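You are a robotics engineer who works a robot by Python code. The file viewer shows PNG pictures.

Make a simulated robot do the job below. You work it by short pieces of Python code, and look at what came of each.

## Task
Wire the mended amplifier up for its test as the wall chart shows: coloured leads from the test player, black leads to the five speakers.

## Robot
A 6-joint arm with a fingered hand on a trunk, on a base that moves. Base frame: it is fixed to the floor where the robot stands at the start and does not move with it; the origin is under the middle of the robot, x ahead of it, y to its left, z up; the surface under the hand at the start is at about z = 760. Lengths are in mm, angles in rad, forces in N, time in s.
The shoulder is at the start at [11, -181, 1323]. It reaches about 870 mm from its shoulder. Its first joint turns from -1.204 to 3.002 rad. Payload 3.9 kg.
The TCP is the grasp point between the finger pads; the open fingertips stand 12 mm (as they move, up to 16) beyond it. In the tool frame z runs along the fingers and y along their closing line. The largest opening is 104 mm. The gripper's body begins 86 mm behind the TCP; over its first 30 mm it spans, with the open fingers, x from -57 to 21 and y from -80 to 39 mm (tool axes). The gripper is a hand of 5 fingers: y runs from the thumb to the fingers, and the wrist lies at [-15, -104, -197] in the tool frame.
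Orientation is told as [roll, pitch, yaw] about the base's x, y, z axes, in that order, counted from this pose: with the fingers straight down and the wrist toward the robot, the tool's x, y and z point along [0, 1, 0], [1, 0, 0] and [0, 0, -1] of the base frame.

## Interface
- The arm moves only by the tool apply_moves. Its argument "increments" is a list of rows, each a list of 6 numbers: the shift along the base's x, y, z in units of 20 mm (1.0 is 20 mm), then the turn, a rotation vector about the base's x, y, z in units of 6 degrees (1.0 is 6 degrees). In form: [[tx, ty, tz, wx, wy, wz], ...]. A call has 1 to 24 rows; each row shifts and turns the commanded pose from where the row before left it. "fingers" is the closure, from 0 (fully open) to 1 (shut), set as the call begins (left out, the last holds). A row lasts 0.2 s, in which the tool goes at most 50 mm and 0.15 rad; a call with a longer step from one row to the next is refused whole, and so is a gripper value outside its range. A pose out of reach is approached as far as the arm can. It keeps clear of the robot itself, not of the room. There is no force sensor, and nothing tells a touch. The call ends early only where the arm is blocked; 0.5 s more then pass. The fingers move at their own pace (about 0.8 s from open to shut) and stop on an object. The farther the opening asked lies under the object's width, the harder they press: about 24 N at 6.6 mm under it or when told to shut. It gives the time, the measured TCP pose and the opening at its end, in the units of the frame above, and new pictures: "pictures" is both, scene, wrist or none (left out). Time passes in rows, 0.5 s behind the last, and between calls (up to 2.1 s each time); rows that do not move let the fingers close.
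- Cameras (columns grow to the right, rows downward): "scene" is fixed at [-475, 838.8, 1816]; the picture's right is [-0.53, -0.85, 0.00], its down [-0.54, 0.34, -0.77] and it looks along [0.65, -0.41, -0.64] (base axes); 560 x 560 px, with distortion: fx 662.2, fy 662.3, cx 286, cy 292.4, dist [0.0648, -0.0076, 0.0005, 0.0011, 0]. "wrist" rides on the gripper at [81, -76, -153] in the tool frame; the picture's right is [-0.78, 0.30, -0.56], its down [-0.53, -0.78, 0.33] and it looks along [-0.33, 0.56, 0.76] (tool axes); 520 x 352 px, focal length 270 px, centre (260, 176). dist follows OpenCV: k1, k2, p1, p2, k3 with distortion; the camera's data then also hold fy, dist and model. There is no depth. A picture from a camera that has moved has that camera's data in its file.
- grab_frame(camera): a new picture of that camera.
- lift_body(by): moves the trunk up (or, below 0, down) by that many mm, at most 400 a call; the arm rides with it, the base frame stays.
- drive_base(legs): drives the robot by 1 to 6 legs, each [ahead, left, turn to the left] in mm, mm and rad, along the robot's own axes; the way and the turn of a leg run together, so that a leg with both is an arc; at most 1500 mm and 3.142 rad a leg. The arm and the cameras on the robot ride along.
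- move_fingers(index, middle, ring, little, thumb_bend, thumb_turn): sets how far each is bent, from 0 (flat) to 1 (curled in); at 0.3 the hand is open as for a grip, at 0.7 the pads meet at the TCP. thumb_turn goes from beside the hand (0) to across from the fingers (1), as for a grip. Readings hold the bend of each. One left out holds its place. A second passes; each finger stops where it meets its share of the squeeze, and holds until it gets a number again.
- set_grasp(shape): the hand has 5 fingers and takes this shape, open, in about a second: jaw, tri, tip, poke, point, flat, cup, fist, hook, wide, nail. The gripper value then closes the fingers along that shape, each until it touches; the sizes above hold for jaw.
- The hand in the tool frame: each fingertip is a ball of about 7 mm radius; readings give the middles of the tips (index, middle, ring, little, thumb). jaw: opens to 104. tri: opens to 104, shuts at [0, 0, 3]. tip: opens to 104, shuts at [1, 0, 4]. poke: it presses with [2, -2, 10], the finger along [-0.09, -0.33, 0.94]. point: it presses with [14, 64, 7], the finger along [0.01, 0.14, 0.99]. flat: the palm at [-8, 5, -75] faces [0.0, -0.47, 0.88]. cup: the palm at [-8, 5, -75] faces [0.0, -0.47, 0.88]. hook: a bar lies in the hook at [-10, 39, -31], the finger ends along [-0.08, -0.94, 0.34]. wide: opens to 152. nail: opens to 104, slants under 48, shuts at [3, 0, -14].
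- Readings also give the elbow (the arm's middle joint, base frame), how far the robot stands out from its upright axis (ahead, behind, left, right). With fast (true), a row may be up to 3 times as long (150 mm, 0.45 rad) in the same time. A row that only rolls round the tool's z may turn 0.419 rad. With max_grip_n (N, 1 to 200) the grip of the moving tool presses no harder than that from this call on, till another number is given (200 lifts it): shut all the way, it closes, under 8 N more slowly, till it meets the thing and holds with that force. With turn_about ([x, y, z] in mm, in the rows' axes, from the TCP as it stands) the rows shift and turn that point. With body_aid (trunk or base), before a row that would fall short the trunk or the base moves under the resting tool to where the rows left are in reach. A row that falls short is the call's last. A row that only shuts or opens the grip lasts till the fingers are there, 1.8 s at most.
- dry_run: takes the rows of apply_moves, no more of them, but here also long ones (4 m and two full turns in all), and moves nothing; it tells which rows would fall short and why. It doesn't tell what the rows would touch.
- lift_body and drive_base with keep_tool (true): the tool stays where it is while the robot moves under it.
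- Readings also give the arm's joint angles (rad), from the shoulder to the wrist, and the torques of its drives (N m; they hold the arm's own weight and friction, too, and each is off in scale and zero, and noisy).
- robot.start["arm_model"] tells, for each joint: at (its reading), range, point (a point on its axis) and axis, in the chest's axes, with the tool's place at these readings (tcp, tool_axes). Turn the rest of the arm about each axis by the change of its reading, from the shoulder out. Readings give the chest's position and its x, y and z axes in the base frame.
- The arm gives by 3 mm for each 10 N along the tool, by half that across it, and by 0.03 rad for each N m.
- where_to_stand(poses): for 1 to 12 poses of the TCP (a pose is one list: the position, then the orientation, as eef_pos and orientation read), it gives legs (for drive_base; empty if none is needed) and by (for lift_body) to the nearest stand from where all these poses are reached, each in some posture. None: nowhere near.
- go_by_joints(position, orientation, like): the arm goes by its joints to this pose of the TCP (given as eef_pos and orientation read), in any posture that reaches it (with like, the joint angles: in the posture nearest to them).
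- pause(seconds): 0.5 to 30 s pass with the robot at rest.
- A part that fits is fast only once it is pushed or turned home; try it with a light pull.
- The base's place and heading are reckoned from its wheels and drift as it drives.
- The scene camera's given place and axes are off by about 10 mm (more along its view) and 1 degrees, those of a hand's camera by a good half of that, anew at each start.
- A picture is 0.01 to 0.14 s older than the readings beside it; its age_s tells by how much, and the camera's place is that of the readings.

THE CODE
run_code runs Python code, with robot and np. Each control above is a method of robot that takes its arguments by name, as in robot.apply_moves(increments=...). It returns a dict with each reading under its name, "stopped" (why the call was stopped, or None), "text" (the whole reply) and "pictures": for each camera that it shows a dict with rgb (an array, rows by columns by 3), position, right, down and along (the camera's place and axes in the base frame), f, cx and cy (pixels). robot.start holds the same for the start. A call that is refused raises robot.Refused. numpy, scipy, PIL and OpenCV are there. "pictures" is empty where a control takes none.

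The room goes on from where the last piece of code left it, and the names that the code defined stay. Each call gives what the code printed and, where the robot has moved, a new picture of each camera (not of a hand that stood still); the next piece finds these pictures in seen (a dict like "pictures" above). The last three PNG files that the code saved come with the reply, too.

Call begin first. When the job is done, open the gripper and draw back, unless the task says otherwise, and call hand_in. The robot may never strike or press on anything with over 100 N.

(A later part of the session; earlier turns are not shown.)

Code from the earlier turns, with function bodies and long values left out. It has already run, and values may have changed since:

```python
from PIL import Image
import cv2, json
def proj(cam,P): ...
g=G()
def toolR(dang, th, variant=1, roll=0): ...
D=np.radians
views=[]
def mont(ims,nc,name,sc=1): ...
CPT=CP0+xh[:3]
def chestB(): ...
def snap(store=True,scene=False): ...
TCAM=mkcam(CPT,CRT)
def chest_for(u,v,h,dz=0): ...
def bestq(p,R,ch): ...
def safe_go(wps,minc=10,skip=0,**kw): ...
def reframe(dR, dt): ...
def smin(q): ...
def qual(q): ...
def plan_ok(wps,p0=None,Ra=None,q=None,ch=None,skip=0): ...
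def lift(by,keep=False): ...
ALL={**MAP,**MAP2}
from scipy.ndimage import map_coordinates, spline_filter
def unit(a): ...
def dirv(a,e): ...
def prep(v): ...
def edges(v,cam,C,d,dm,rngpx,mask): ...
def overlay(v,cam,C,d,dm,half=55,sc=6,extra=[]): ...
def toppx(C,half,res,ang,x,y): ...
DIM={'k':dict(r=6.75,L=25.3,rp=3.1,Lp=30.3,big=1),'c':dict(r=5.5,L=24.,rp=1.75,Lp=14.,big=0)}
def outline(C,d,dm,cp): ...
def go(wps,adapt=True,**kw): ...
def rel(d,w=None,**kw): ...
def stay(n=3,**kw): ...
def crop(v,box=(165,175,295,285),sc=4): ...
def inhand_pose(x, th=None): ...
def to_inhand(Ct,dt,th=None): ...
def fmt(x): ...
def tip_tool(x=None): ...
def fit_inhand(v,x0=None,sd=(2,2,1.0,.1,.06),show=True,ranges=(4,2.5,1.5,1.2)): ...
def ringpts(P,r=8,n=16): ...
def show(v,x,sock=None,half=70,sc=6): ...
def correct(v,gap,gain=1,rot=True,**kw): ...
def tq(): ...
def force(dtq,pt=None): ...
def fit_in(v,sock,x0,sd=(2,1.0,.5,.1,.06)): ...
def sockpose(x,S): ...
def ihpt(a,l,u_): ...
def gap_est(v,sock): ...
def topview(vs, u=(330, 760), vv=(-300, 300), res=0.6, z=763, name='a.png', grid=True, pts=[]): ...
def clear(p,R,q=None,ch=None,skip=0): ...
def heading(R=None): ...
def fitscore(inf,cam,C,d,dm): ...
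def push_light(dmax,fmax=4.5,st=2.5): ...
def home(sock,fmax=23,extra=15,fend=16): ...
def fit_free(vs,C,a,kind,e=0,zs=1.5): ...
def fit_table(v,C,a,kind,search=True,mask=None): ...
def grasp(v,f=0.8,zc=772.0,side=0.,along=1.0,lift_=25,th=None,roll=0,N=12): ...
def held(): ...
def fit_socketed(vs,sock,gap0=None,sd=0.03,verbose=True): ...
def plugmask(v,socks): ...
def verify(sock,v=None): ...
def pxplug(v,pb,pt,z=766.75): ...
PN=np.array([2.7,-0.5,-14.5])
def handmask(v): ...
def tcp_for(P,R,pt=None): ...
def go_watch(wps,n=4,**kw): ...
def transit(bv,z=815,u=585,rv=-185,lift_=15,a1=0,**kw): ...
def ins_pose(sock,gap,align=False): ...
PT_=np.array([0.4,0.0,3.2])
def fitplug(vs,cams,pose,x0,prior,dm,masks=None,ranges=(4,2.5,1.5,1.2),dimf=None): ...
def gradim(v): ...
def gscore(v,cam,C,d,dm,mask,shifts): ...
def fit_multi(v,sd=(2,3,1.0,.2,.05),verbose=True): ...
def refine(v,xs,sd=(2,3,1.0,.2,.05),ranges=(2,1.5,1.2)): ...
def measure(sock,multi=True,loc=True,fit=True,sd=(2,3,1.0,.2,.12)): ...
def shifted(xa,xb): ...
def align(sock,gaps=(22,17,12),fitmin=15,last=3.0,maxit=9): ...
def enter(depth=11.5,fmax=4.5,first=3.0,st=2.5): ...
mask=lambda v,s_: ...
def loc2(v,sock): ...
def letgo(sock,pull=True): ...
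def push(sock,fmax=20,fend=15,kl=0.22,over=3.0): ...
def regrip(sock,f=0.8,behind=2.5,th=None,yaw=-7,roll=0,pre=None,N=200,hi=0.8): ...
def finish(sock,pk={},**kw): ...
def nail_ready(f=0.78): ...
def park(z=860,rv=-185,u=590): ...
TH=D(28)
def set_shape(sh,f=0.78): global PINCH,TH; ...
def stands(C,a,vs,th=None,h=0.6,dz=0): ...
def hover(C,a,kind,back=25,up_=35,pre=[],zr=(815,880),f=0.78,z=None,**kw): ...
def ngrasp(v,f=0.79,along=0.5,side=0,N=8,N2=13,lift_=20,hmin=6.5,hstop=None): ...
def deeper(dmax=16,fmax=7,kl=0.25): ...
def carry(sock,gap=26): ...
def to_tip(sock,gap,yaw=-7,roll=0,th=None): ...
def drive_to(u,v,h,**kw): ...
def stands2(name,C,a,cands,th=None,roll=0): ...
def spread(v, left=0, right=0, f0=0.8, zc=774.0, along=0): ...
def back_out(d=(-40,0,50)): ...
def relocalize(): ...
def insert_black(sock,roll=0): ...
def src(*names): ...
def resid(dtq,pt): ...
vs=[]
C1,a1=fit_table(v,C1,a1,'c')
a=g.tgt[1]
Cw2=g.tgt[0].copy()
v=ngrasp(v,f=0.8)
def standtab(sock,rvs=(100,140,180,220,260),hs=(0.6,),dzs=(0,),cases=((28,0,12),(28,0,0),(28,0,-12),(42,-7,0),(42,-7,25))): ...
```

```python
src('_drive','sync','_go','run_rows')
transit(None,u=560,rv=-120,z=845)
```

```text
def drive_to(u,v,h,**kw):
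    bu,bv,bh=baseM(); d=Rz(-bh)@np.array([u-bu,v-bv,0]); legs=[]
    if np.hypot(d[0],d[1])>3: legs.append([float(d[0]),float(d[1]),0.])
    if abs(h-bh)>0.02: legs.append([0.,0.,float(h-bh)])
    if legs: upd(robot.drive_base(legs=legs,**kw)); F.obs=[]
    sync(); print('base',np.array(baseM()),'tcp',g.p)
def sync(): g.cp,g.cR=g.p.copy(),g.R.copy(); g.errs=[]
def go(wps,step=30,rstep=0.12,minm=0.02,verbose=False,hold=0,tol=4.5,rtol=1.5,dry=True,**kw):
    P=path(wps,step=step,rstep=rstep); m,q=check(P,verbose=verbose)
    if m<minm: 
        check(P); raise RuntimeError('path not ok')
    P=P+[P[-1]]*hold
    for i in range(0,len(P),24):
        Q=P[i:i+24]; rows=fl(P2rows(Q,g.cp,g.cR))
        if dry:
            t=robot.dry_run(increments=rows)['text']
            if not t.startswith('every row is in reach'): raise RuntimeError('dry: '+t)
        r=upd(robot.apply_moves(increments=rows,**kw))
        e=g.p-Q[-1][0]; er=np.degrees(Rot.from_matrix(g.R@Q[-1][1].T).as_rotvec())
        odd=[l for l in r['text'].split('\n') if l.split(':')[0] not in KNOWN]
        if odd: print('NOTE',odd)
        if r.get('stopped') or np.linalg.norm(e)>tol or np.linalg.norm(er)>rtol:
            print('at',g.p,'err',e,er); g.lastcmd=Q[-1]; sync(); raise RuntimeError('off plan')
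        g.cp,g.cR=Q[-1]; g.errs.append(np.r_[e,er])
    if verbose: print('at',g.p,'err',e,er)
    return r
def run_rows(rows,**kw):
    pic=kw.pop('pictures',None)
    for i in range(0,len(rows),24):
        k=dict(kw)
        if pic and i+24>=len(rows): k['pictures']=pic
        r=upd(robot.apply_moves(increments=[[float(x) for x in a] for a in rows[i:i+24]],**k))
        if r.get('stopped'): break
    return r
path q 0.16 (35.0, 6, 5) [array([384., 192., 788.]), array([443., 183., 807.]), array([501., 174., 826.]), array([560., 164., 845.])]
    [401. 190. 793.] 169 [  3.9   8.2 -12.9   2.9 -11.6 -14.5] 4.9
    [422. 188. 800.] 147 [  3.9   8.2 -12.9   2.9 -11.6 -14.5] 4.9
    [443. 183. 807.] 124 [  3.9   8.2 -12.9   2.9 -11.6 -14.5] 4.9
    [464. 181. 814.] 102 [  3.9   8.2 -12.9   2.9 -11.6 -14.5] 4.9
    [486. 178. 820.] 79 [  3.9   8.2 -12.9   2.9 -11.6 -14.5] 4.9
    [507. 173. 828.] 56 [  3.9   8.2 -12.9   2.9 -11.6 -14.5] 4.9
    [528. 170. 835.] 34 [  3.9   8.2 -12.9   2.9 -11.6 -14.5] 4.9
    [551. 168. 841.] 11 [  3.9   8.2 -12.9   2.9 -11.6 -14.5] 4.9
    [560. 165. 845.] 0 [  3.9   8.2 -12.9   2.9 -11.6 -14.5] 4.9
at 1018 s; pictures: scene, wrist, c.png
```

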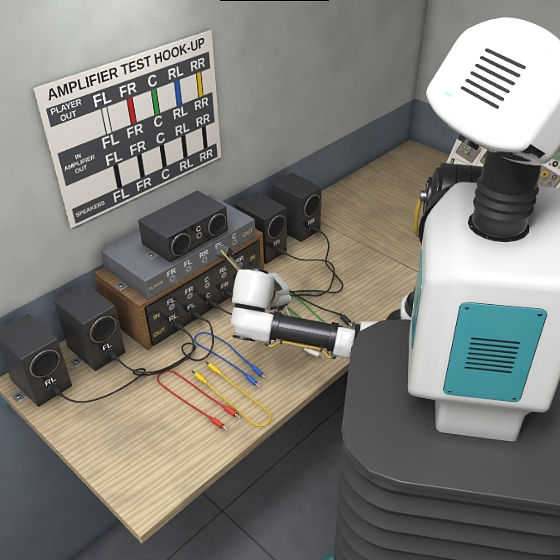

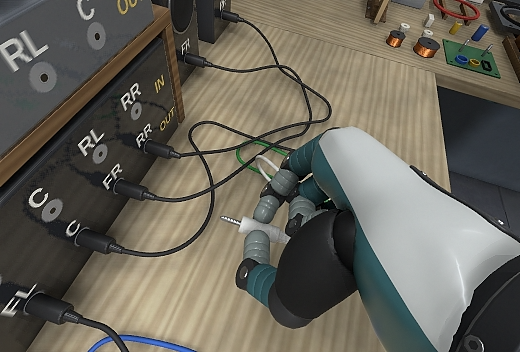

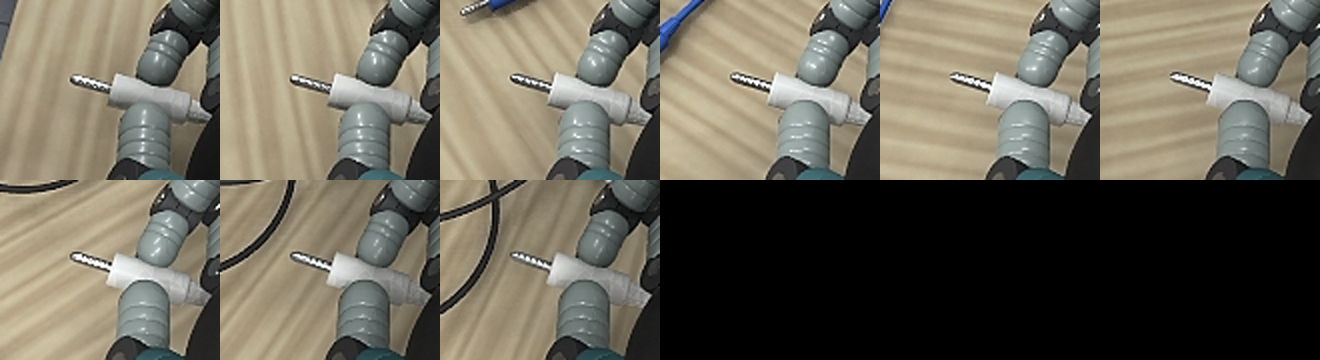

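```python
drive_to(15,345,0.6,keep_tool=True);drive_to(15,482,0.6);held()
safe_go([(np.array([610,300,835.]),toolR(0,TH))],skip=2,step=15,hold=1)
g.roll=D(5);v=relocalize();g.ih=fit_multi(v,(2,3,1,.2,.12))
Image.fromarray(show(v,g.ih,None,40,8)).save('a.png')
```

```text
base [ 13.14 350.18   0.6 ] tcp [559.2  164.76 843.13]
base [ 14.56 482.92   0.6 ] tcp [560.85 299.81 845.03]
loc 7 rings shift [ 0.18 -1.46] 0.06 deg res 0.58 view dev [ 0.   -0.   -0.33] vs cmd [ 0.34  0.43 -0.22] [ 0.2  -0.05 -0.13]
multi score 18.8 C [-3.23  2.05 10.46] yaw 1.6 pitch 2.9
at 1024 s; pictures: scene, wrist, a.png
```

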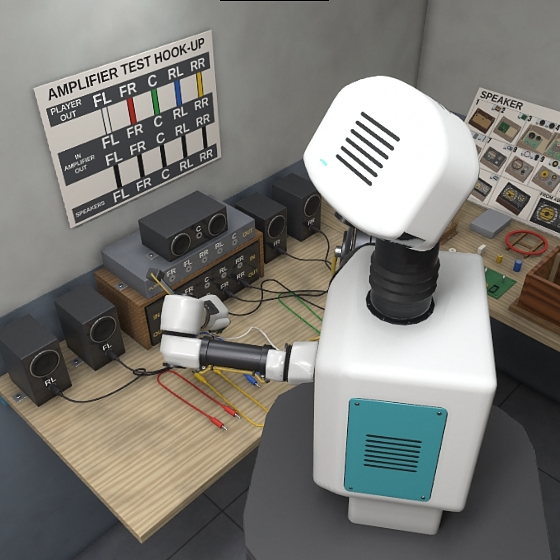

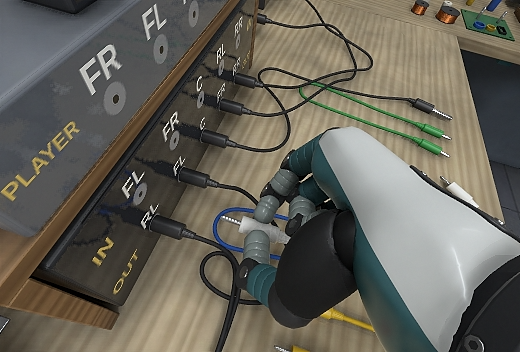

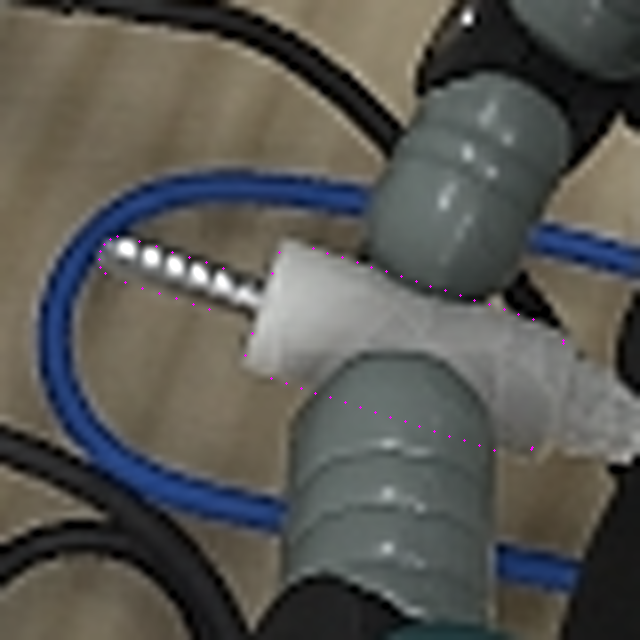

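```python
pxplug(v,(462,194),(503,224),765.5)
carry('IN_FL');v=align('IN_FL',fitmin=10)
print(clear(g.cp+[17,0,0],g.cR,g.q,None,2),(g.cp+[17,0,0]+g.cR@CPT).round(0))
```

```text
[392.16 145.4  765.5 ] 149.18252633359495
C [-3.73  2.59 10.67] yaw -1.4 pitch -3.3 tipz 9.2 sc 17 | rings 3 0.13 tip-sock [-26.13   0.49  -3.78] dir -2.3 -6.4
C [-3.56  2.67 10.52] yaw -3.5 pitch -4.4 tipz 8.5 sc 17 | rings 6 0.66 tip-sock [-27.12  -1.16  -0.49] dir -1.9 -1.6
C [-3.53  2.63 10.55] yaw -3.5 pitch -4.8 tipz 8.4 sc 17 | rings 7 0.69 tip-sock [-26.9    0.07   0.16] dir -0.1 -0.1
C [-3.4   2.1  10.43] yaw -2.0 pitch -4.9 tipz 8.2 sc 20 | rings 6 0.73 tip-sock [-16.38  -0.08   0.03] dir 1.4 -0.1
C [-3.46  2.1  10.44] yaw -2.7 pitch -5.7 tipz 7.9 sc 18 | rings 6 0.40 tip-sock [-11.3   -0.06  -0.47] dir 0.8 -1.0
 last check: shift 0.4 px score 19
(-1.4, 2, 0) [ 662.  356. 1010.]
at 1034 s; pictures: scene, wrist, a.png
```

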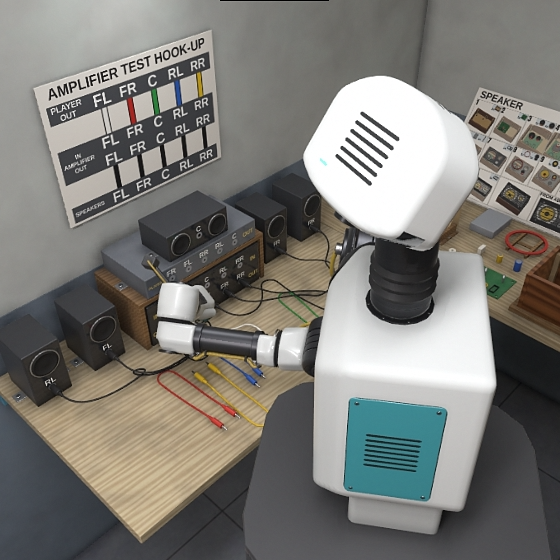

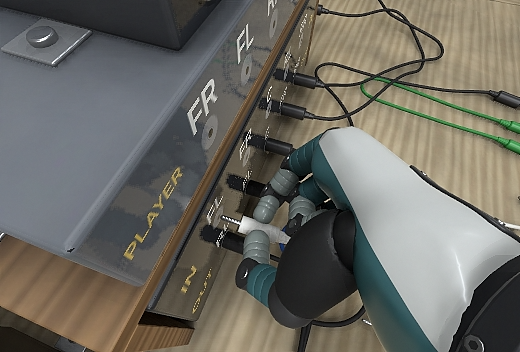

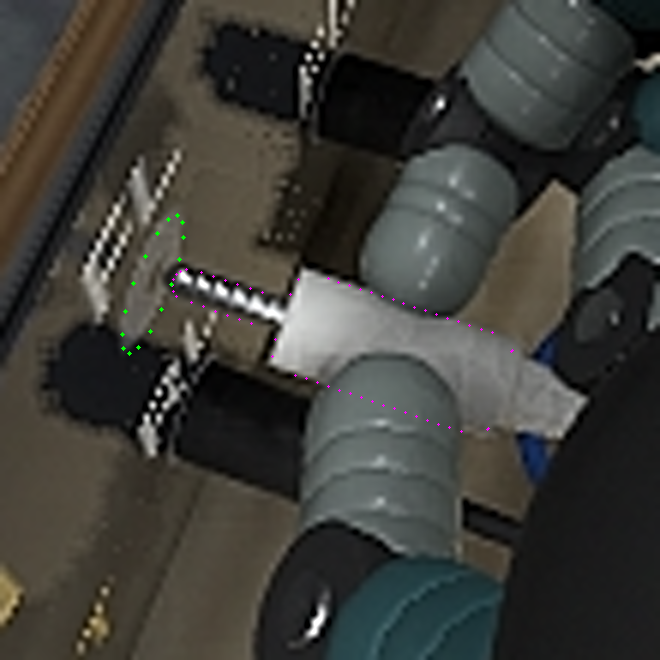

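```python
L=[w for w in views[-20:] if abs(w['tips'][0][1]-w['tips'][4][1])<21]
print(len(L))
ims=[]
for w in L:
    x=refine(w,g.ih0*1+[0,1,0,0,0],(2,3,1.0,.2,.01),ranges=(2.5,2,1.5,1.2))
    print(fmt(x),'%.0f'%w['score'],proj(TCAM,[tip_tool(x),inhand_pose(x)[0]]).ravel(),w['tips'][[0,4]].ravel())
    ims.append(crop(w,(212,200,292,250),5))
mont(ims,4,'b.png')
```

```text
9
C [-3.55  1.69 10.74] yaw 2.5 pitch 0.1 19 [220.44 217.84 258.57 228.59] [  4.6   8.  -13.6   2.6 -11.7 -16.4]
C [-3.4   1.47 10.51] yaw -1.1 pitch 0.2 13 [221.22 215.4  258.39 228.36] [  3.9   8.2 -12.9   2.9 -11.6 -14.5]
C [-3.39  2.19 10.77] yaw 0.5 pitch 0.4 17 [220.41 217.08 258.12 229.19] [  3.9   8.2 -12.9   2.9 -11.6 -14.5]
C [-3.68  2.16 10.02] yaw -0.8 pitch -0.1 10 [221.16 217.03 258.41 229.73] [  3.9   8.2 -12.9   2.9 -11.6 -14.5]
C [-3.4   2.34  9.72] yaw -1.5 pitch -0.2 14 [220.83 216.98 257.88 230.01] [  3.9   8.2 -12.9   2.9 -11.6 -14.5]
C [-3.39  1.78  9.55] yaw -0.3 pitch -0.3 12 [220.83 217.04 258.08 229.34] [  3.9   8.2 -12.9   2.9 -11.6 -14.5]
C [-3.33  1.69  9.54] yaw -0.0 pitch -0.3 15 [220.71 217.09 258.03 229.2 ] [  3.9   8.2 -12.9   2.9 -11.6 -14.5]
C [-3.13  2.19 10.58] yaw 0.1 pitch 0.3 14 [220.13 216.88 257.7  229.17] [  3.9   8.2 -12.9   2.9 -11.6 -14.5]
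C [-3.21  2.26 10.64] yaw -0.8 pitch 0.3 19 [220.43 216.46 257.8  229.27] [  3.9   8.2 -12.9   2.9 -11.6 -14.5]
at 1034 s; pictures: b.png
```

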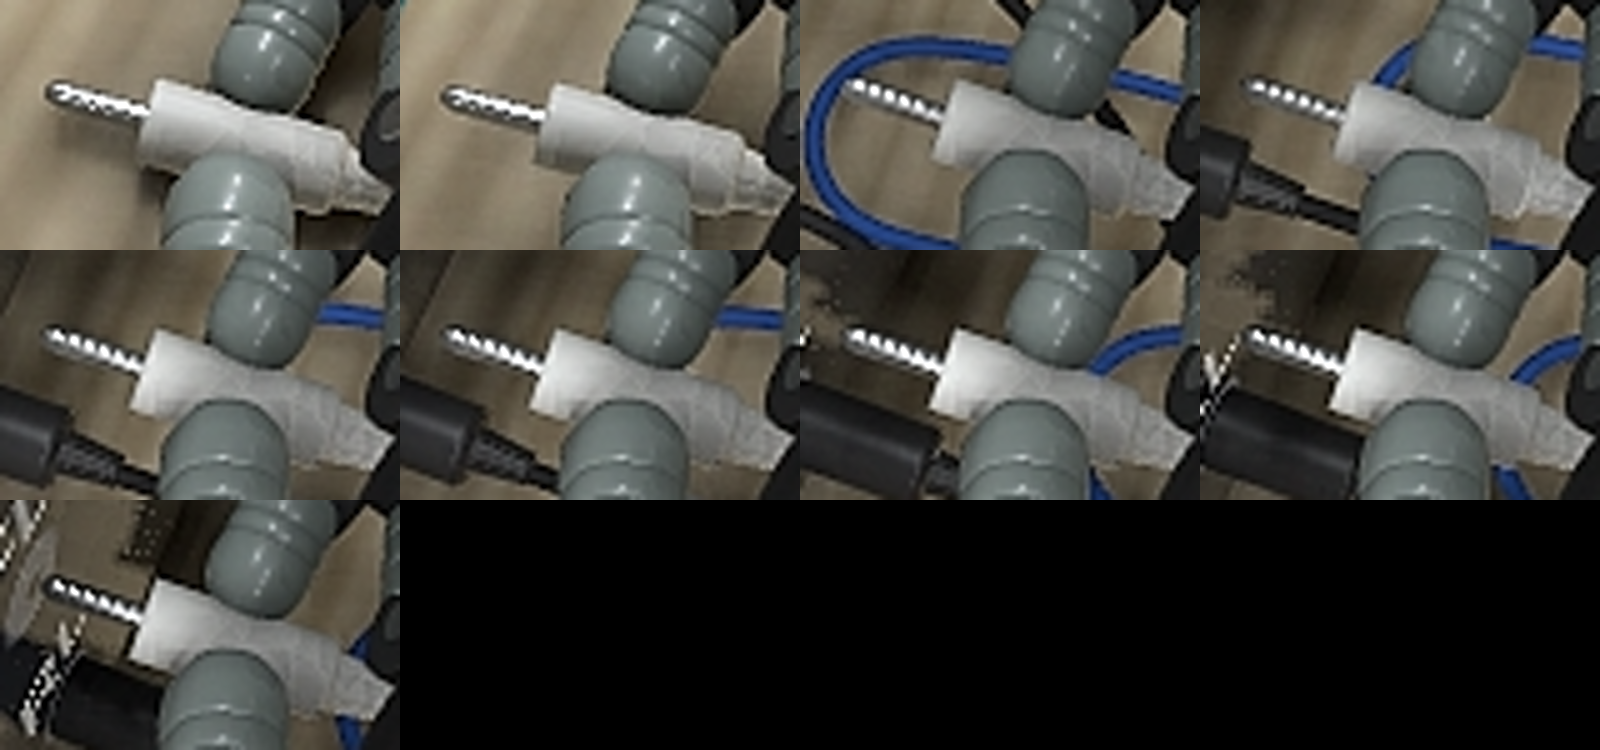

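```python
def refine(v,xs,sd=(2,3,1.0,.2,.05),ranges=(2,1.5,1.2)):
    x0=g.ih0
    if not g.dm['big']: sd=(2,3,0.2,.2,.008)
    x,inf=fitplug([v],[TCAM],inhand_pose,xs,lambda x:(x-x0)/sd,g.dm,[handmask(v)],ranges=ranges)
    v['score']=fitscore(inf,TCAM,*inhand_pose(x),g.dm);return x
g.ih0[4]=D(1.0)
rel([-20,0,0],step=8,hold=1)
v=align('IN_FL',fitmin=8)
print(clear(g.cp+[17,0,0],g.cR,g.q,None,2),(g.cp+[17,0,0]+g.cR@CPT).round(0))
```

```text
C [-3.31  2.92 10.88] yaw -0.4 pitch 0.9 tipz 11.3 sc 16 | rings 6 0.63 tip-sock [-22.83   1.94   3.89] dir 2.6 5.8
C [-3.46  2.9  10.88] yaw -0.2 pitch 0.9 tipz 11.3 sc 17 | rings 4 0.12 tip-sock [-22.81  -0.85  -0.53] dir 0.1 -0.0
C [-3.46  2.68 10.88] yaw 0.4 pitch 0.9 tipz 11.3 sc 17 | rings 3 0.05 tip-sock [-16.78   1.01  -0.03] dir 0.9 0.0
C [-3.35  2.52 10.87] yaw 1.0 pitch 0.8 tipz 11.2 sc 16 | rings 2 0.02 tip-sock [-12.2   -0.59  -0.43] dir 1.4 -0.0
 last check: shift 0.4 px score 19
(-0.9, 2, 0) [ 682.  356. 1011.]
at 1041 s; pictures: scene, wrist, a.png
```

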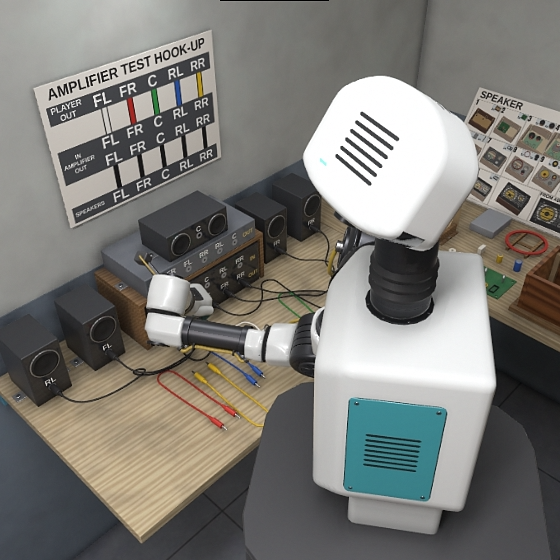

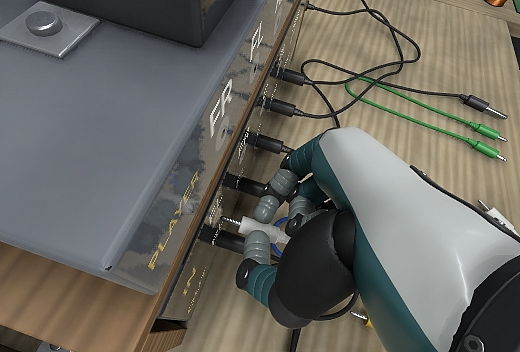

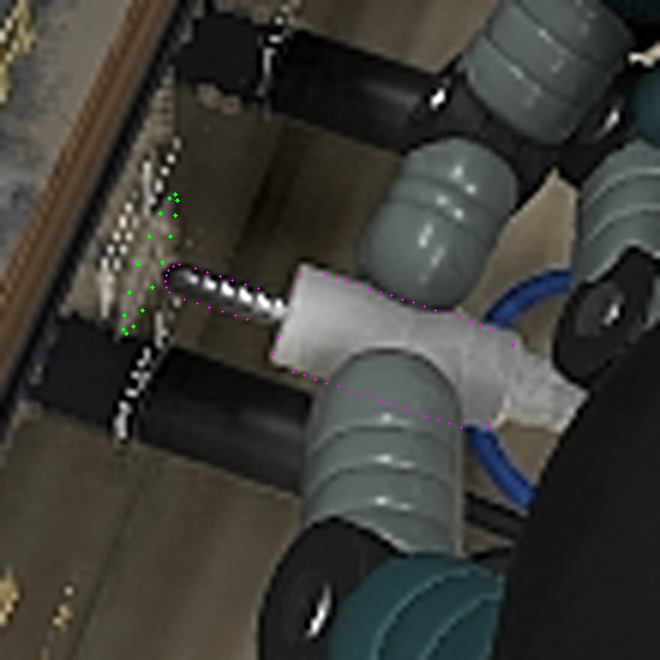

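```python
f=enter(depth=7,first=1.5,st=1.5,fmax=3.5)
```

```text
depth 1.5 F [-1.71  0.24  0.58] p-cmd [ 0.14 -0.15 -0.76]
 depth 3.0 F [-3.56  0.4   1.31] p-cmd [-0.28 -0.31 -0.68]
at 1045 s; pictures: scene, wrist, b.png
```

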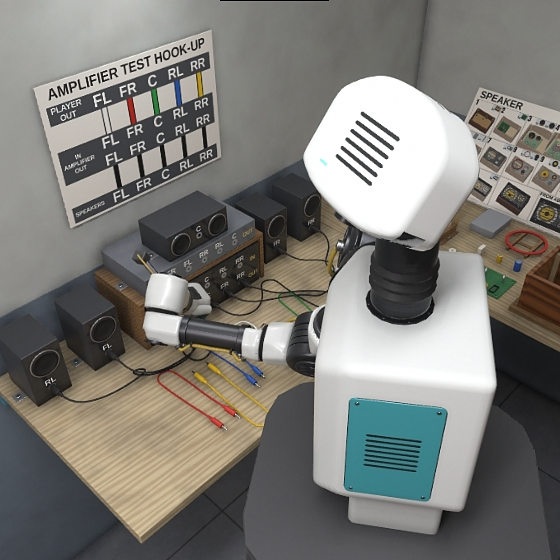

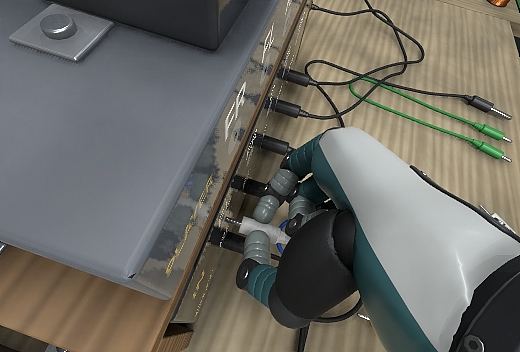

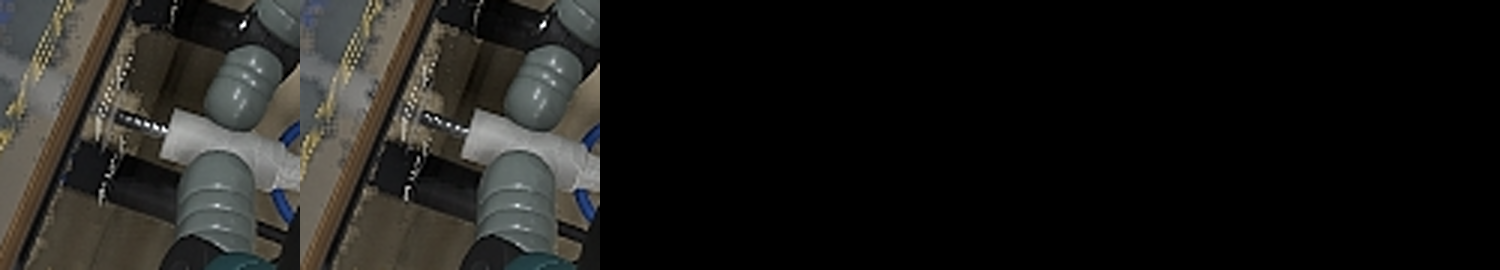

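```python
v=snap()
ims=[crop(w,(205,195,265,240),9) for w in views[-4:]]
mont(ims,2,'b.png')
for w in views[-4:]: print(w['p'],w['tips'][[0,4]].ravel(),proj(w['cam'],[ALL['IN_FL']]),proj(TCAM,[tip_tool()]))
```

```text
[667.56 298.9  829.66] [  3.6   7.9 -13.7   2.9 -11.6 -14.5] [[217.66 215.41]] [[220.2  217.49]]
[671.16 298.19 828.6 ] [  3.6   7.9 -13.7   2.9 -11.6 -14.5] [[222.37 217.64]] [[220.2  217.49]]
[672.24 298.02 828.68] [  3.6   7.9 -13.7   2.9 -11.6 -14.5] [[223.82 218.46]] [[220.2  217.49]]
[672.32 297.97 828.78] [  3.6   7.9 -13.7   2.9 -11.6 -14.5] [[223.89 218.62]] [[220.2  217.49]]
at 1047 s; pictures: b.png
```

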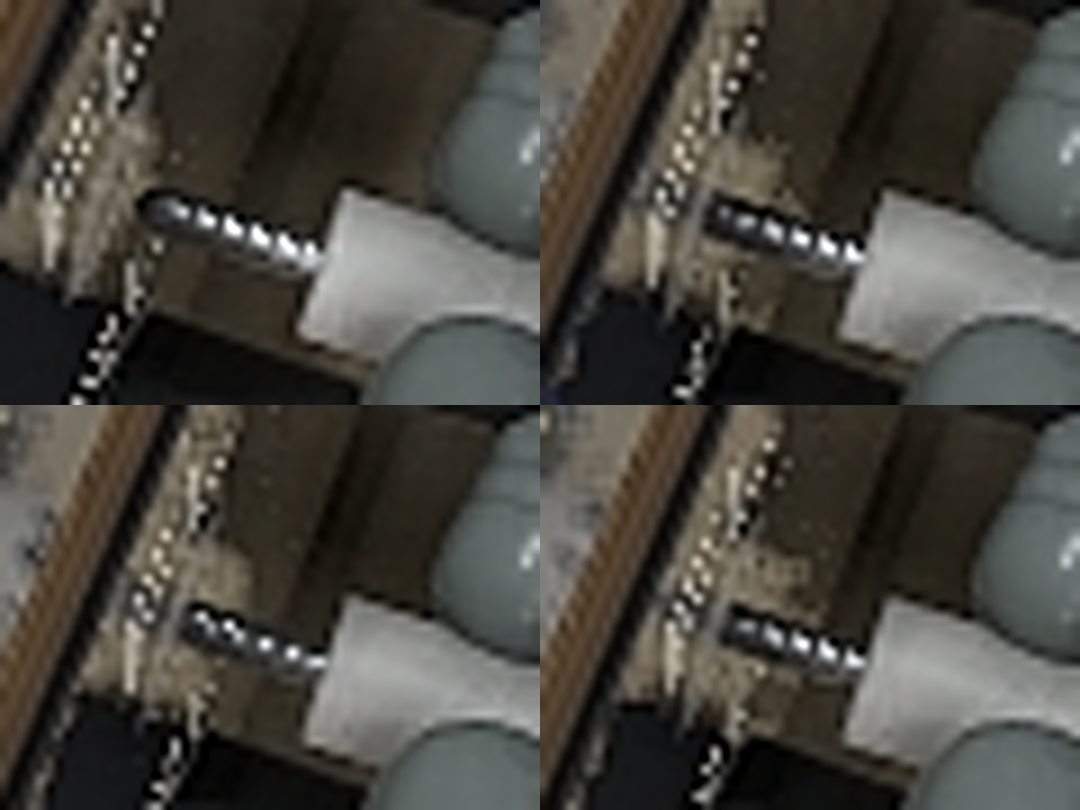

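```python
def cpush(dmax=14,fmax=8,kl=0.25,st=1.5,n=14):
    f=force(tq()-g.T0);lat=np.zeros(2);log=[];ims=[]
    for i in range(n):
        real=g.dep+min(0,f[0])/2.2
        if real>=dmax or -f[0]>fmax: break
        dl=np.clip(f[1:]*kl,-0.4,0.4);dl=np.clip(lat+dl,-1.5,1.5)-lat;lat+=dl
        rel([st,*dl],tol=10,rtol=4);g.dep+=st;f=force(tq()-g.T0);w=snap();log.append('%.1f:%.1f/%.1fN'%(g.dep,g.dep+w['p'][0]-g.cp[0],-f[0]));ims.append(crop(w,(205,190,295,260),3))
        if abs(g.tips[0][1]-g.tips[4][1])<16: break
    print(' cpush',' '.join(log),'lat',lat,'F',f,g.tips[[0,4]].ravel());g.f=f
    if ims: mont(ims,5,'b.png')
cpush()
```

```text
cpush 4.5:3.9/3.4N 6.0:4.7/4.8N 7.5:6.7/4.8N 9.0:7.8/5.7N 10.5:8.9/5.4N 12.0:9.8/8.7N lat [1.37 1.33] F [-8.71  0.99  0.98] [  4.3   8.5 -13.    2.9 -11.6 -14.5]
at 1054 s; pictures: scene, wrist, b.png
```

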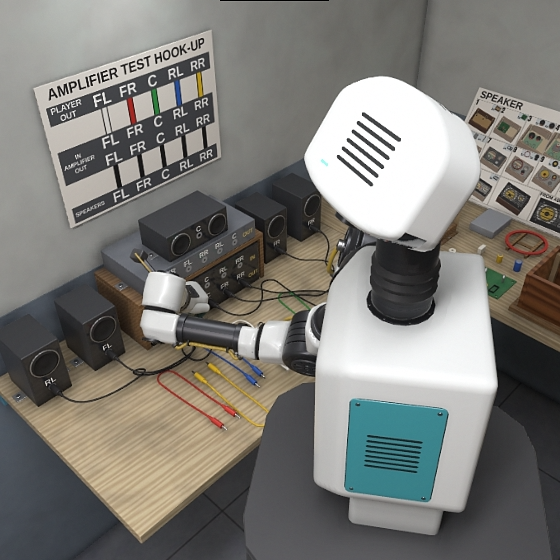

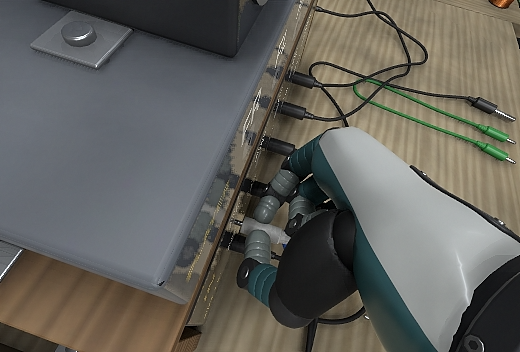

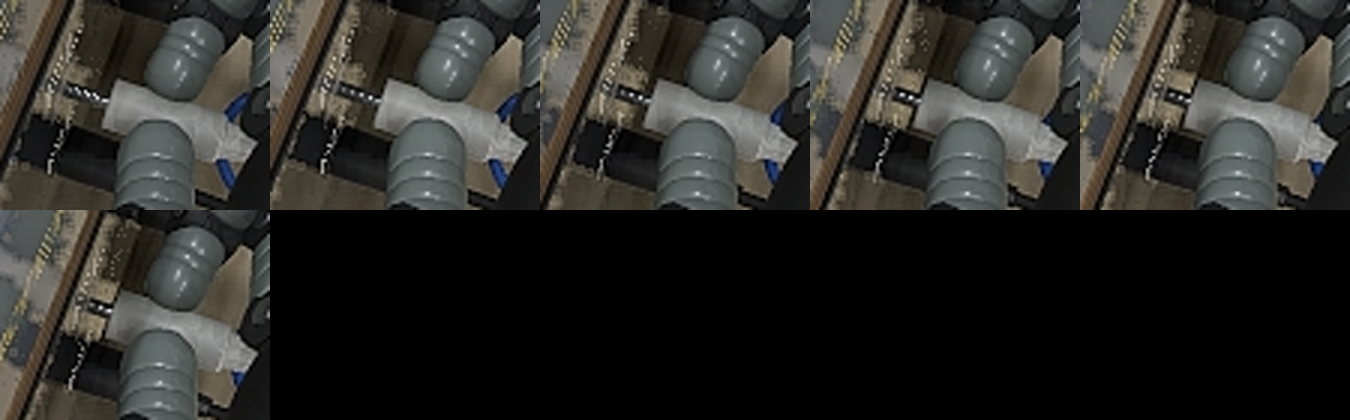

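```python
cpush(dmax=15,fmax=13,kl=0.15)
d=tq()-g.T0
for n,pt in (('tip',tip_tool()),('knuckle',np.array([5,45,-40.])),('cam',CPT)): print(n,resid(d,pt))
```

```text
cpush 13.5:9.9/10.5N 15.0:11.3/11.3N 16.5:12.8/10.6N 18.0:13.7/10.2N 19.5:15.2/10.3N 21.0:16.1/10.2N lat [0.55 0.54] F [-10.17  -0.47  -0.11] [  4.3   8.5 -13.    3.3 -12.  -14.7]
tip (array([-10.17,  -0.47,  -0.11]), np.float64(3.587793088160237))
knuckle (array([-8.82, -0.44, -1.02]), np.float64(6.85140015609297))
cam (array([-11.67,  -2.11,  -6.61]), np.float64(11.574518775549981))
at 1061 s; pictures: scene, wrist, b.png
```

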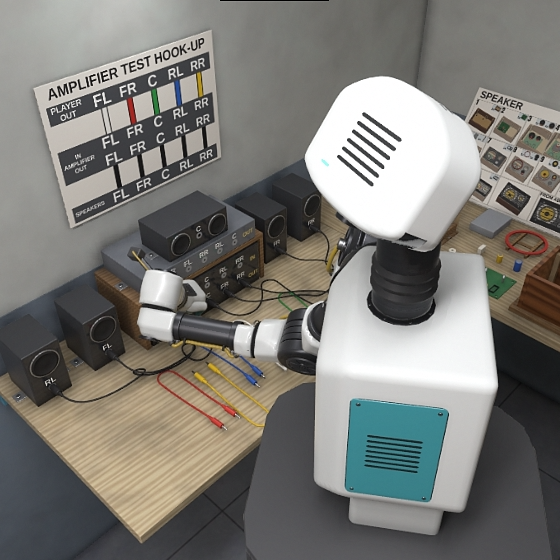

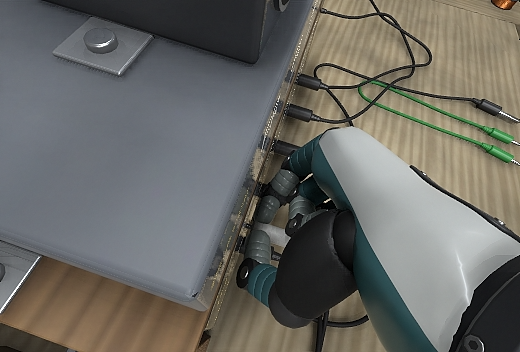

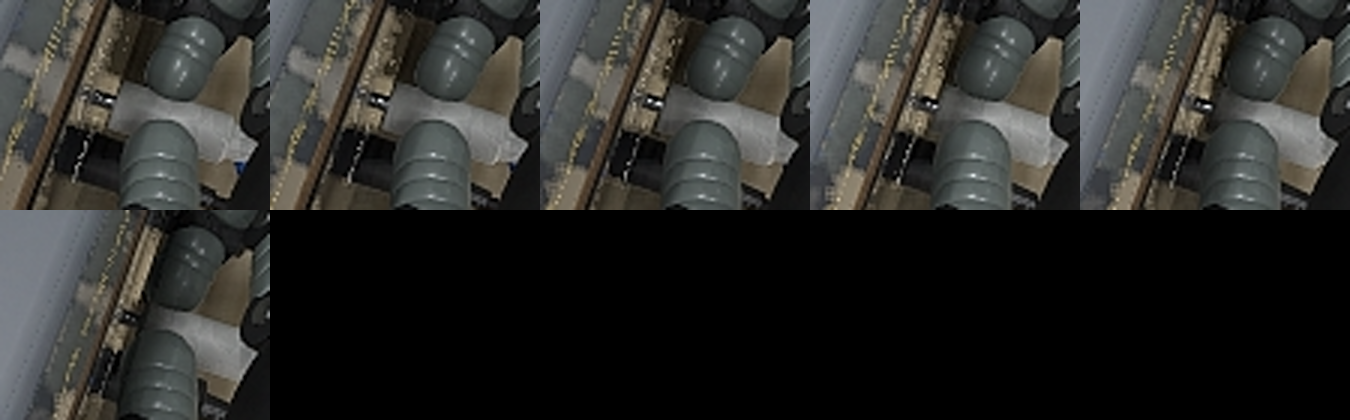

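```python
rel([-4.2,0,0],tol=10)
to_tip('IN_FL',4)
v=loc2(snap(),'IN_FL');xs=fit_socketed([v],'IN_FL',sd=0.05)
Image.fromarray(overlay(v,v['cam'],*sockpose(xs,ALL['IN_FL']+xs[3:]),g.dm,40,8)).save('a.png')
```

```text
gap 3.7 yaw 0.8 pitch 2.9 [ 0.01 -0.11 -0.11] score 29 next best 23 at -1.4
at 1072 s; pictures: scene, wrist, a.png
```

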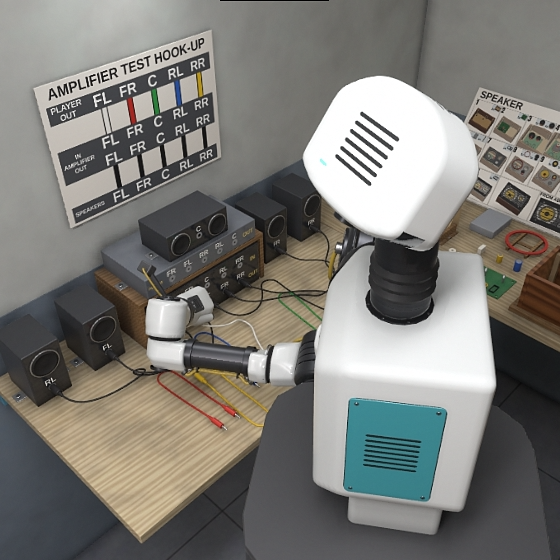

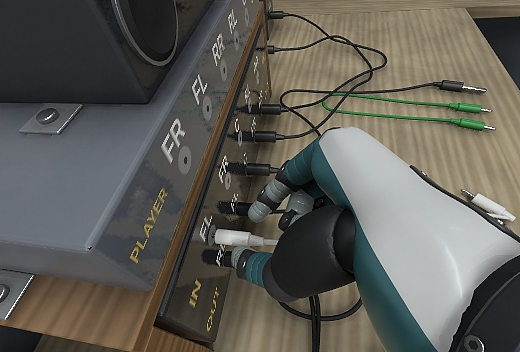

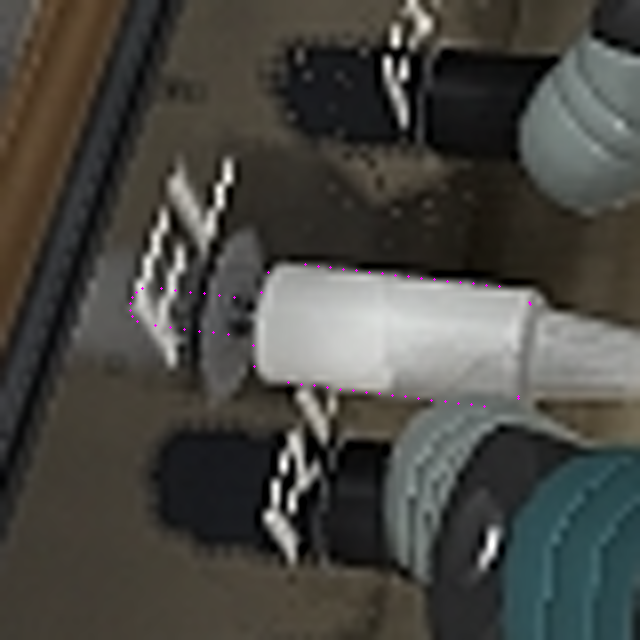

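```python
x=finish('IN_FL',N=20)
```

```text
gap 4.0 yaw -0.7 pitch -1.4 [0.01 0.22 0.49] score 62 next best 61 at 5.7
 before closing, error [-0.05  1.25  0.53]
 regrip sep 18.9 [ 2.1  9.7  4.1 -0.3 -9.2  3.3] [ 0.13 -0.65  0.03]
  push adv:moved/F 4:2.4/5N 6:4.2/8N 10:3.0/10N 12:8.8/9N 14:9.0/13N 16:9.5/16N lat [0.06 1.59] F [-16.15   0.72   1.8 ] [ 1.1  9.1  3.7 -0.2 -8.9  1.7]
  pull [ 1.47 -1.58  4.16]
 rings 9 res 0.44 dev [ 0.18  0.15 -1.21]
gap 1.3 yaw -0.4 pitch 0.2 [ 0.    0.1  -0.14] score 31 next best 21 at 7.0
 GAP IN_FL 1.45 [-0.64  0.31] [ 0.    0.05 -0.03]
at 1093 s; pictures: scene, wrist, c.png
```

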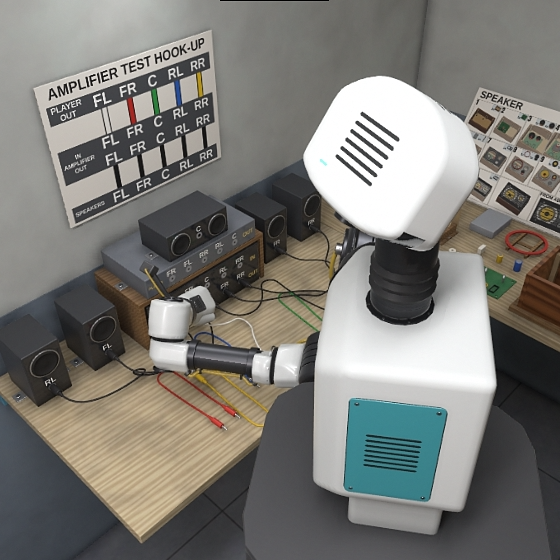

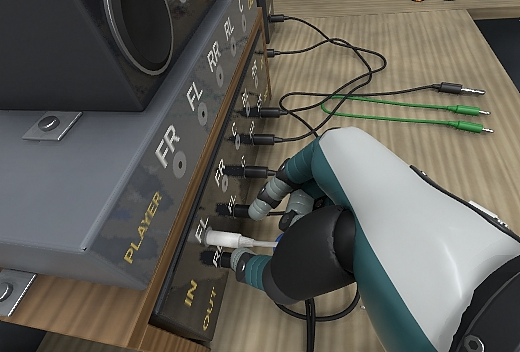

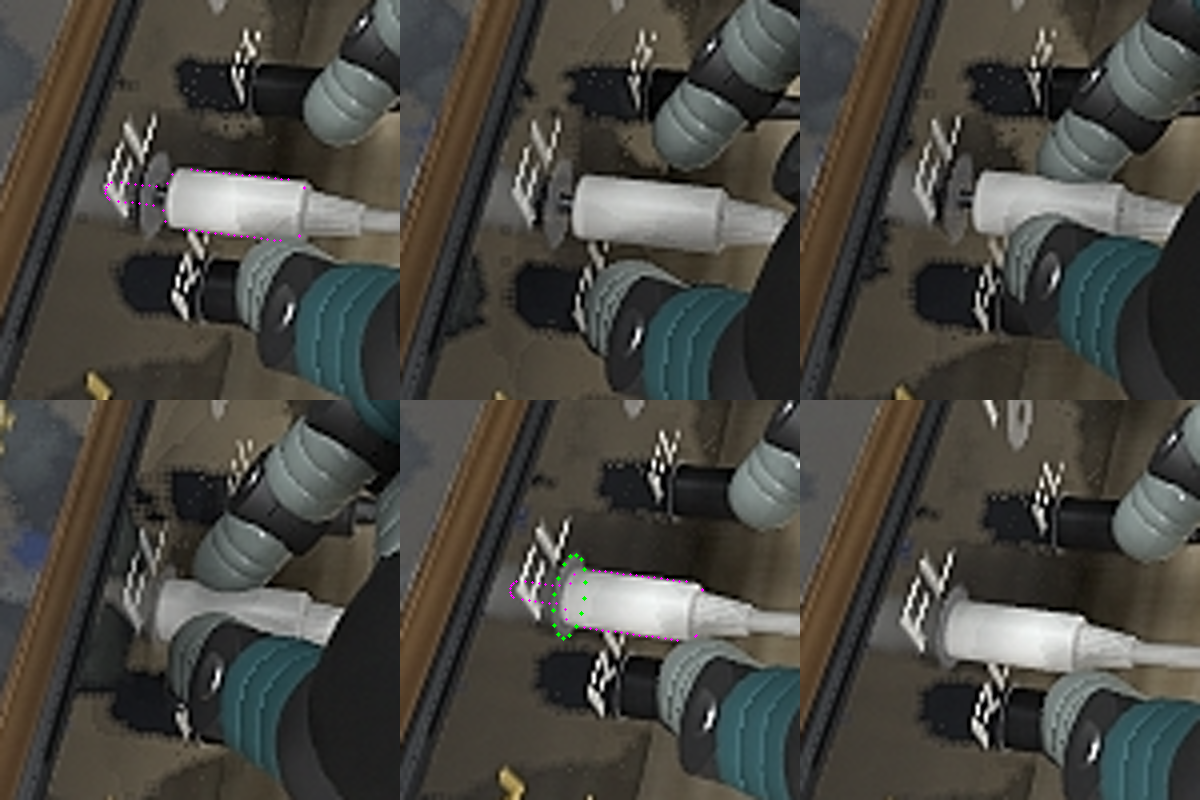

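```python
def graze(sock,cu=680,roll=0,th=22,up_=30,back=None,name='a.png',go_=True):
    S=ALL[sock];R=toolR(0,D(th),1,D(roll));p=S+[0,0,up_]-R@PT_;p[0]=cu-(R@CPT)[0]
    print('tcp',p,'cam',p+R@CPT,clear(p,R,None,None,0))
    if go_: safe_go([(p+[-12,0,6],R),(p,R)],skip=2,minc=1,step=12,hold=2)
    v=snap();c=proj(v['cam'],[S-[10,0,0]])[0].round().astype(int)
    im=crop(v,(c[0]-30,c[1]-25,c[0]+30,c[1]+25),12)
    if name: Image.fromarray(im).save(name)
    return v
v=graze('IN_FL')
```

```text
tcp [666.   300.   872.82] cam [ 680.    373.68 1047.82] (11.0, 0, 0)
at 1094 s; pictures: scene, wrist, a.png
```

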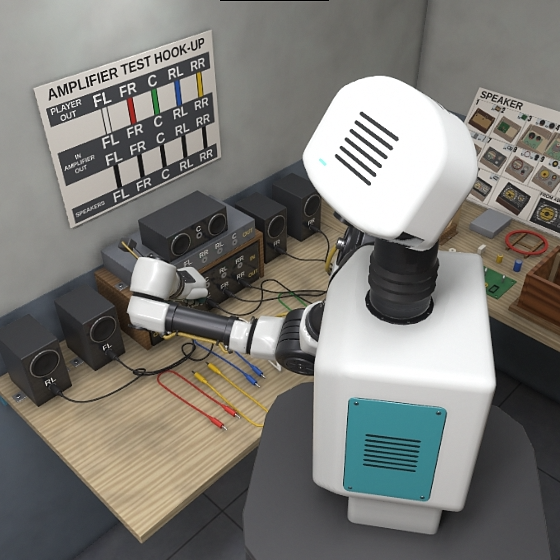

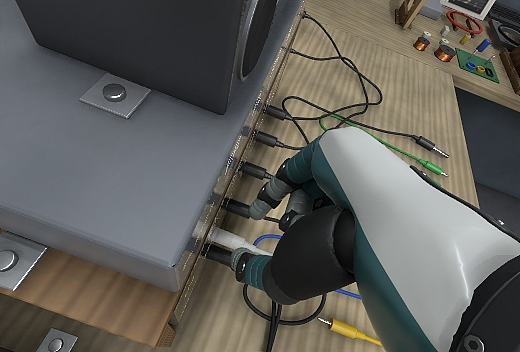

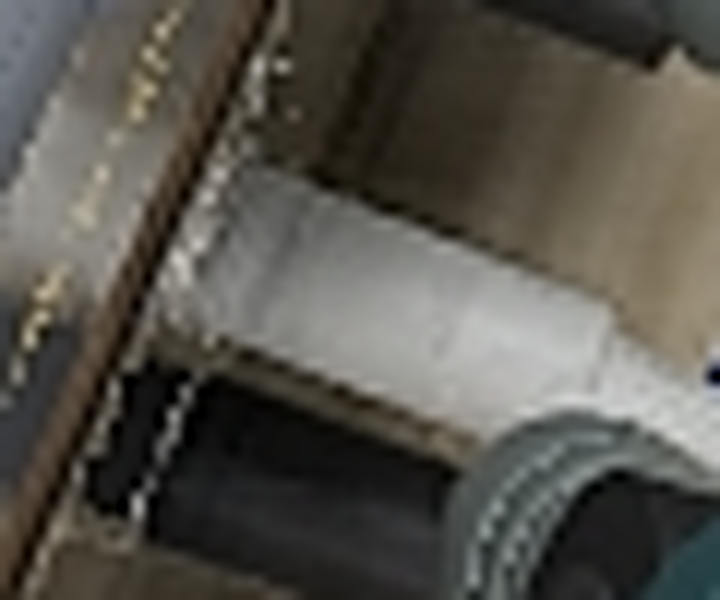

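```python
S=ALL['IN_FL']
def prof(v,sock,w=None,rng=(-8,40)):
    # brightness along the plug's top line, as a function of distance from the panel
    S=ALL[sock];cam=v['cam'];t=np.arange(*rng,0.1);e=unit((cam['position']-S)*[0,1,1]);n=np.cross([1,0,0],e);out=[]
    for y in (-4.4,-3.5,3.5,4.4,0):
        P=S+np.outer(-t,[1,0,0])+n*y+e*np.sqrt(5.5**2-y*y)*0
        uv=proj(cam,P);out.append(np.mean([map_coordinates(c,[uv[:,1],uv[:,0]],order=3,prefilter=False) for c in prep(v)],0))
    return t,np.array(out)
import matplotlib;matplotlib.use('Agg')
```

```text
Traceback (most recent call last):
  File "code134", line 9, in <module>
    import matplotlib;matplotlib.use('Agg')
    ^^^^^^^^^^^^^^^^^
ModuleNotFoundError: No module named 'matplotlib'
at 1094 s; pictures: none, as the robot has not moved
```

```python
def strip(v,sock,sc=14,L=None,loc=False):
    S=ALL[sock];cam=(loc2(v,sock) if loc else v)['cam'];e=unit((cam['position']-S)*[0,1,1]);n=np.cross([1,0,0],e);L=L or (25.3 if sock[0] in 'SO' else 24)
    T,Y=np.meshgrid(np.arange(-10,40,1/sc),np.arange(-12,12,1/sc));P=S+T[...,None]*[-1,0,0]+Y[...,None]*n
    uv=proj(cam,P.reshape(-1,3)).astype(np.float32).reshape(*T.shape,2);im=cv2.remap(v['rgb'],uv[...,0],uv[...,1],cv2.INTER_CUBIC)
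    for t in (0,L):
        x=int((t+10)*sc);cv2.line(im,(x,0),(x,5*sc),(0,255,0),1);cv2.line(im,(x,19*sc),(x,24*sc),(0,255,0),1)
    cv2.putText(im,sock,(4,16),0,0.6,(255,255,0),1);return im
v0=v
mont([strip(v,'IN_FL'),strip(v,'OUT_RL'),strip(views[-2],'IN_FL',loc=True),strip(views[-2],'OUT_C',loc=True)],2,'b.png')
```

```text
at 1094 s; pictures: b.png
```

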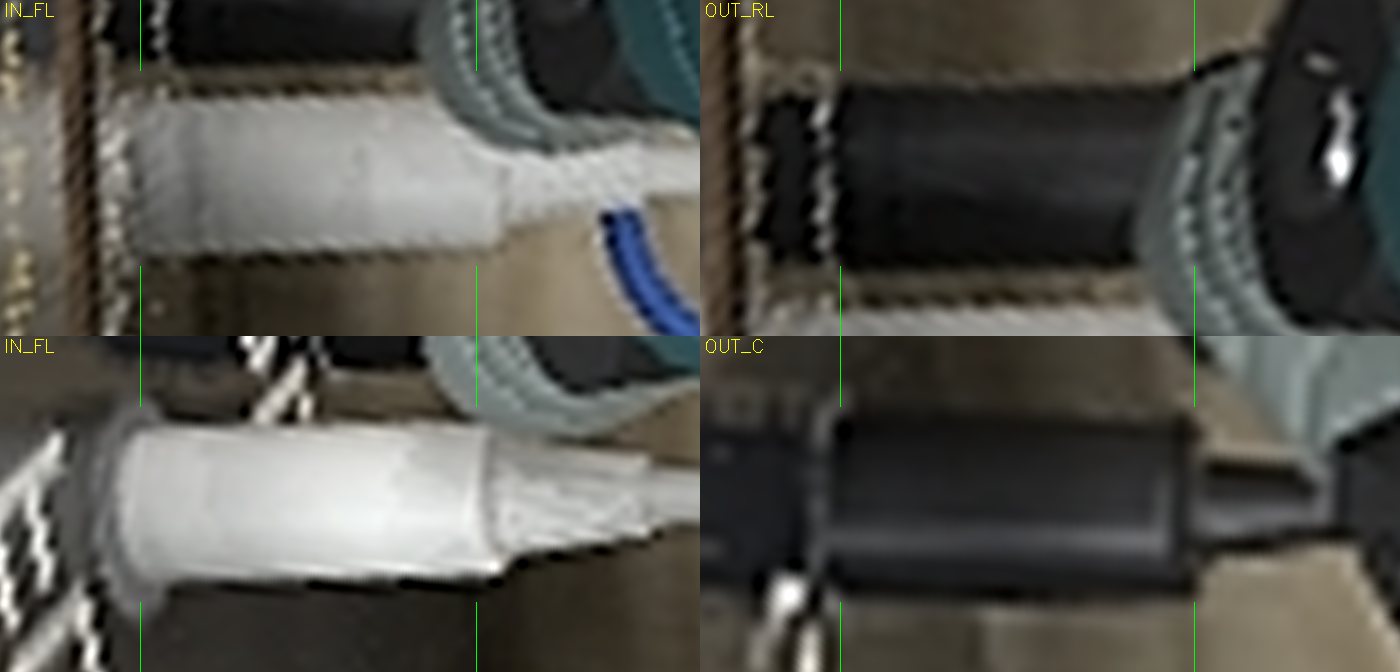

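```python
cand=[w for w in views if abs(np.linalg.norm(w['cam']['position'][:2]-[395,160]))<140 and w['cam']['position'][2]<1000][-8:]
print(len(cand));ims=[]
def fitdims(w,C,a):
    df=lambda x:dict(r=x[3],L=x[4],Lp=x[5],rp=1.75,big=0)
    x,inf=fitplug([w],[w['cam']],lambda x:(np.array([x[0],x[1],765.5]),dirv(x[2],0)),[*C[:2],a,5.5,24.6,13.6],lambda x:np.zeros(0),DIM['c'],[handmask(w)],ranges=(3,2.5,2,1.5),dimf=df)
    print(x[:2],np.degrees(x[2]),x[3:],inf['med'],inf['n']);ims.append(overlay(w,w['cam'],np.r_[x[:2],765.5],dirv(x[2],0),df(x),35,6))
for i,w in enumerate(cand):
    print(i,w['p'],w['tips'][0])
w=[w for w in cand if w['tips'][0][2]>0][-1]
fitdims(w,Cw2,D(199.3));fitdims(w,C1,a1)
w=[w for w in cand if w['tips'][0][2]<0 and w['tips'][0][1]>13][0]
fitdims(w,[386.5,193.1],D(186.4));fitdims(w,Cw2,D(199.3))
fitdims(vs[-1],[424,412],D(181));fitdims(vs[-1],[427,373],D(181))
mont(ims,3,'b.png')
```

```text
8
0 [383.24 192.4  767.22] [  3.1  17.3 -13.6]
1 [383.12 193.92 758.11] [  3.1  17.3 -13.6]
2 [383.13 193.57 758.4 ] [  3.1  17.3 -13.6]
3 [383.63 194.3  755.89] [  3.1  17.3 -13.6]
4 [383.51 193.04 754.91] [  3.1  17.3 -13.6]
5 [383.54 192.75 754.72] [  3.1  17.3 -13.6]
6 [383.43 192.64 754.43] [  4.6   8.  -13.6]
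7 [382.8  193.69 774.28] [  3.9   8.2 -12.9]
Traceback (most recent call last):
  File "code136", line 9, in <module>
    w=[w for w in cand if w['tips'][0][2]>0][-1]
      ~~~~~~~~~~~~~~~~~~~~~~~~~~~~~~~~~~~~~~^^^^
IndexError: list index out of range
at 1094 s; pictures: none, as the robot has not moved
```

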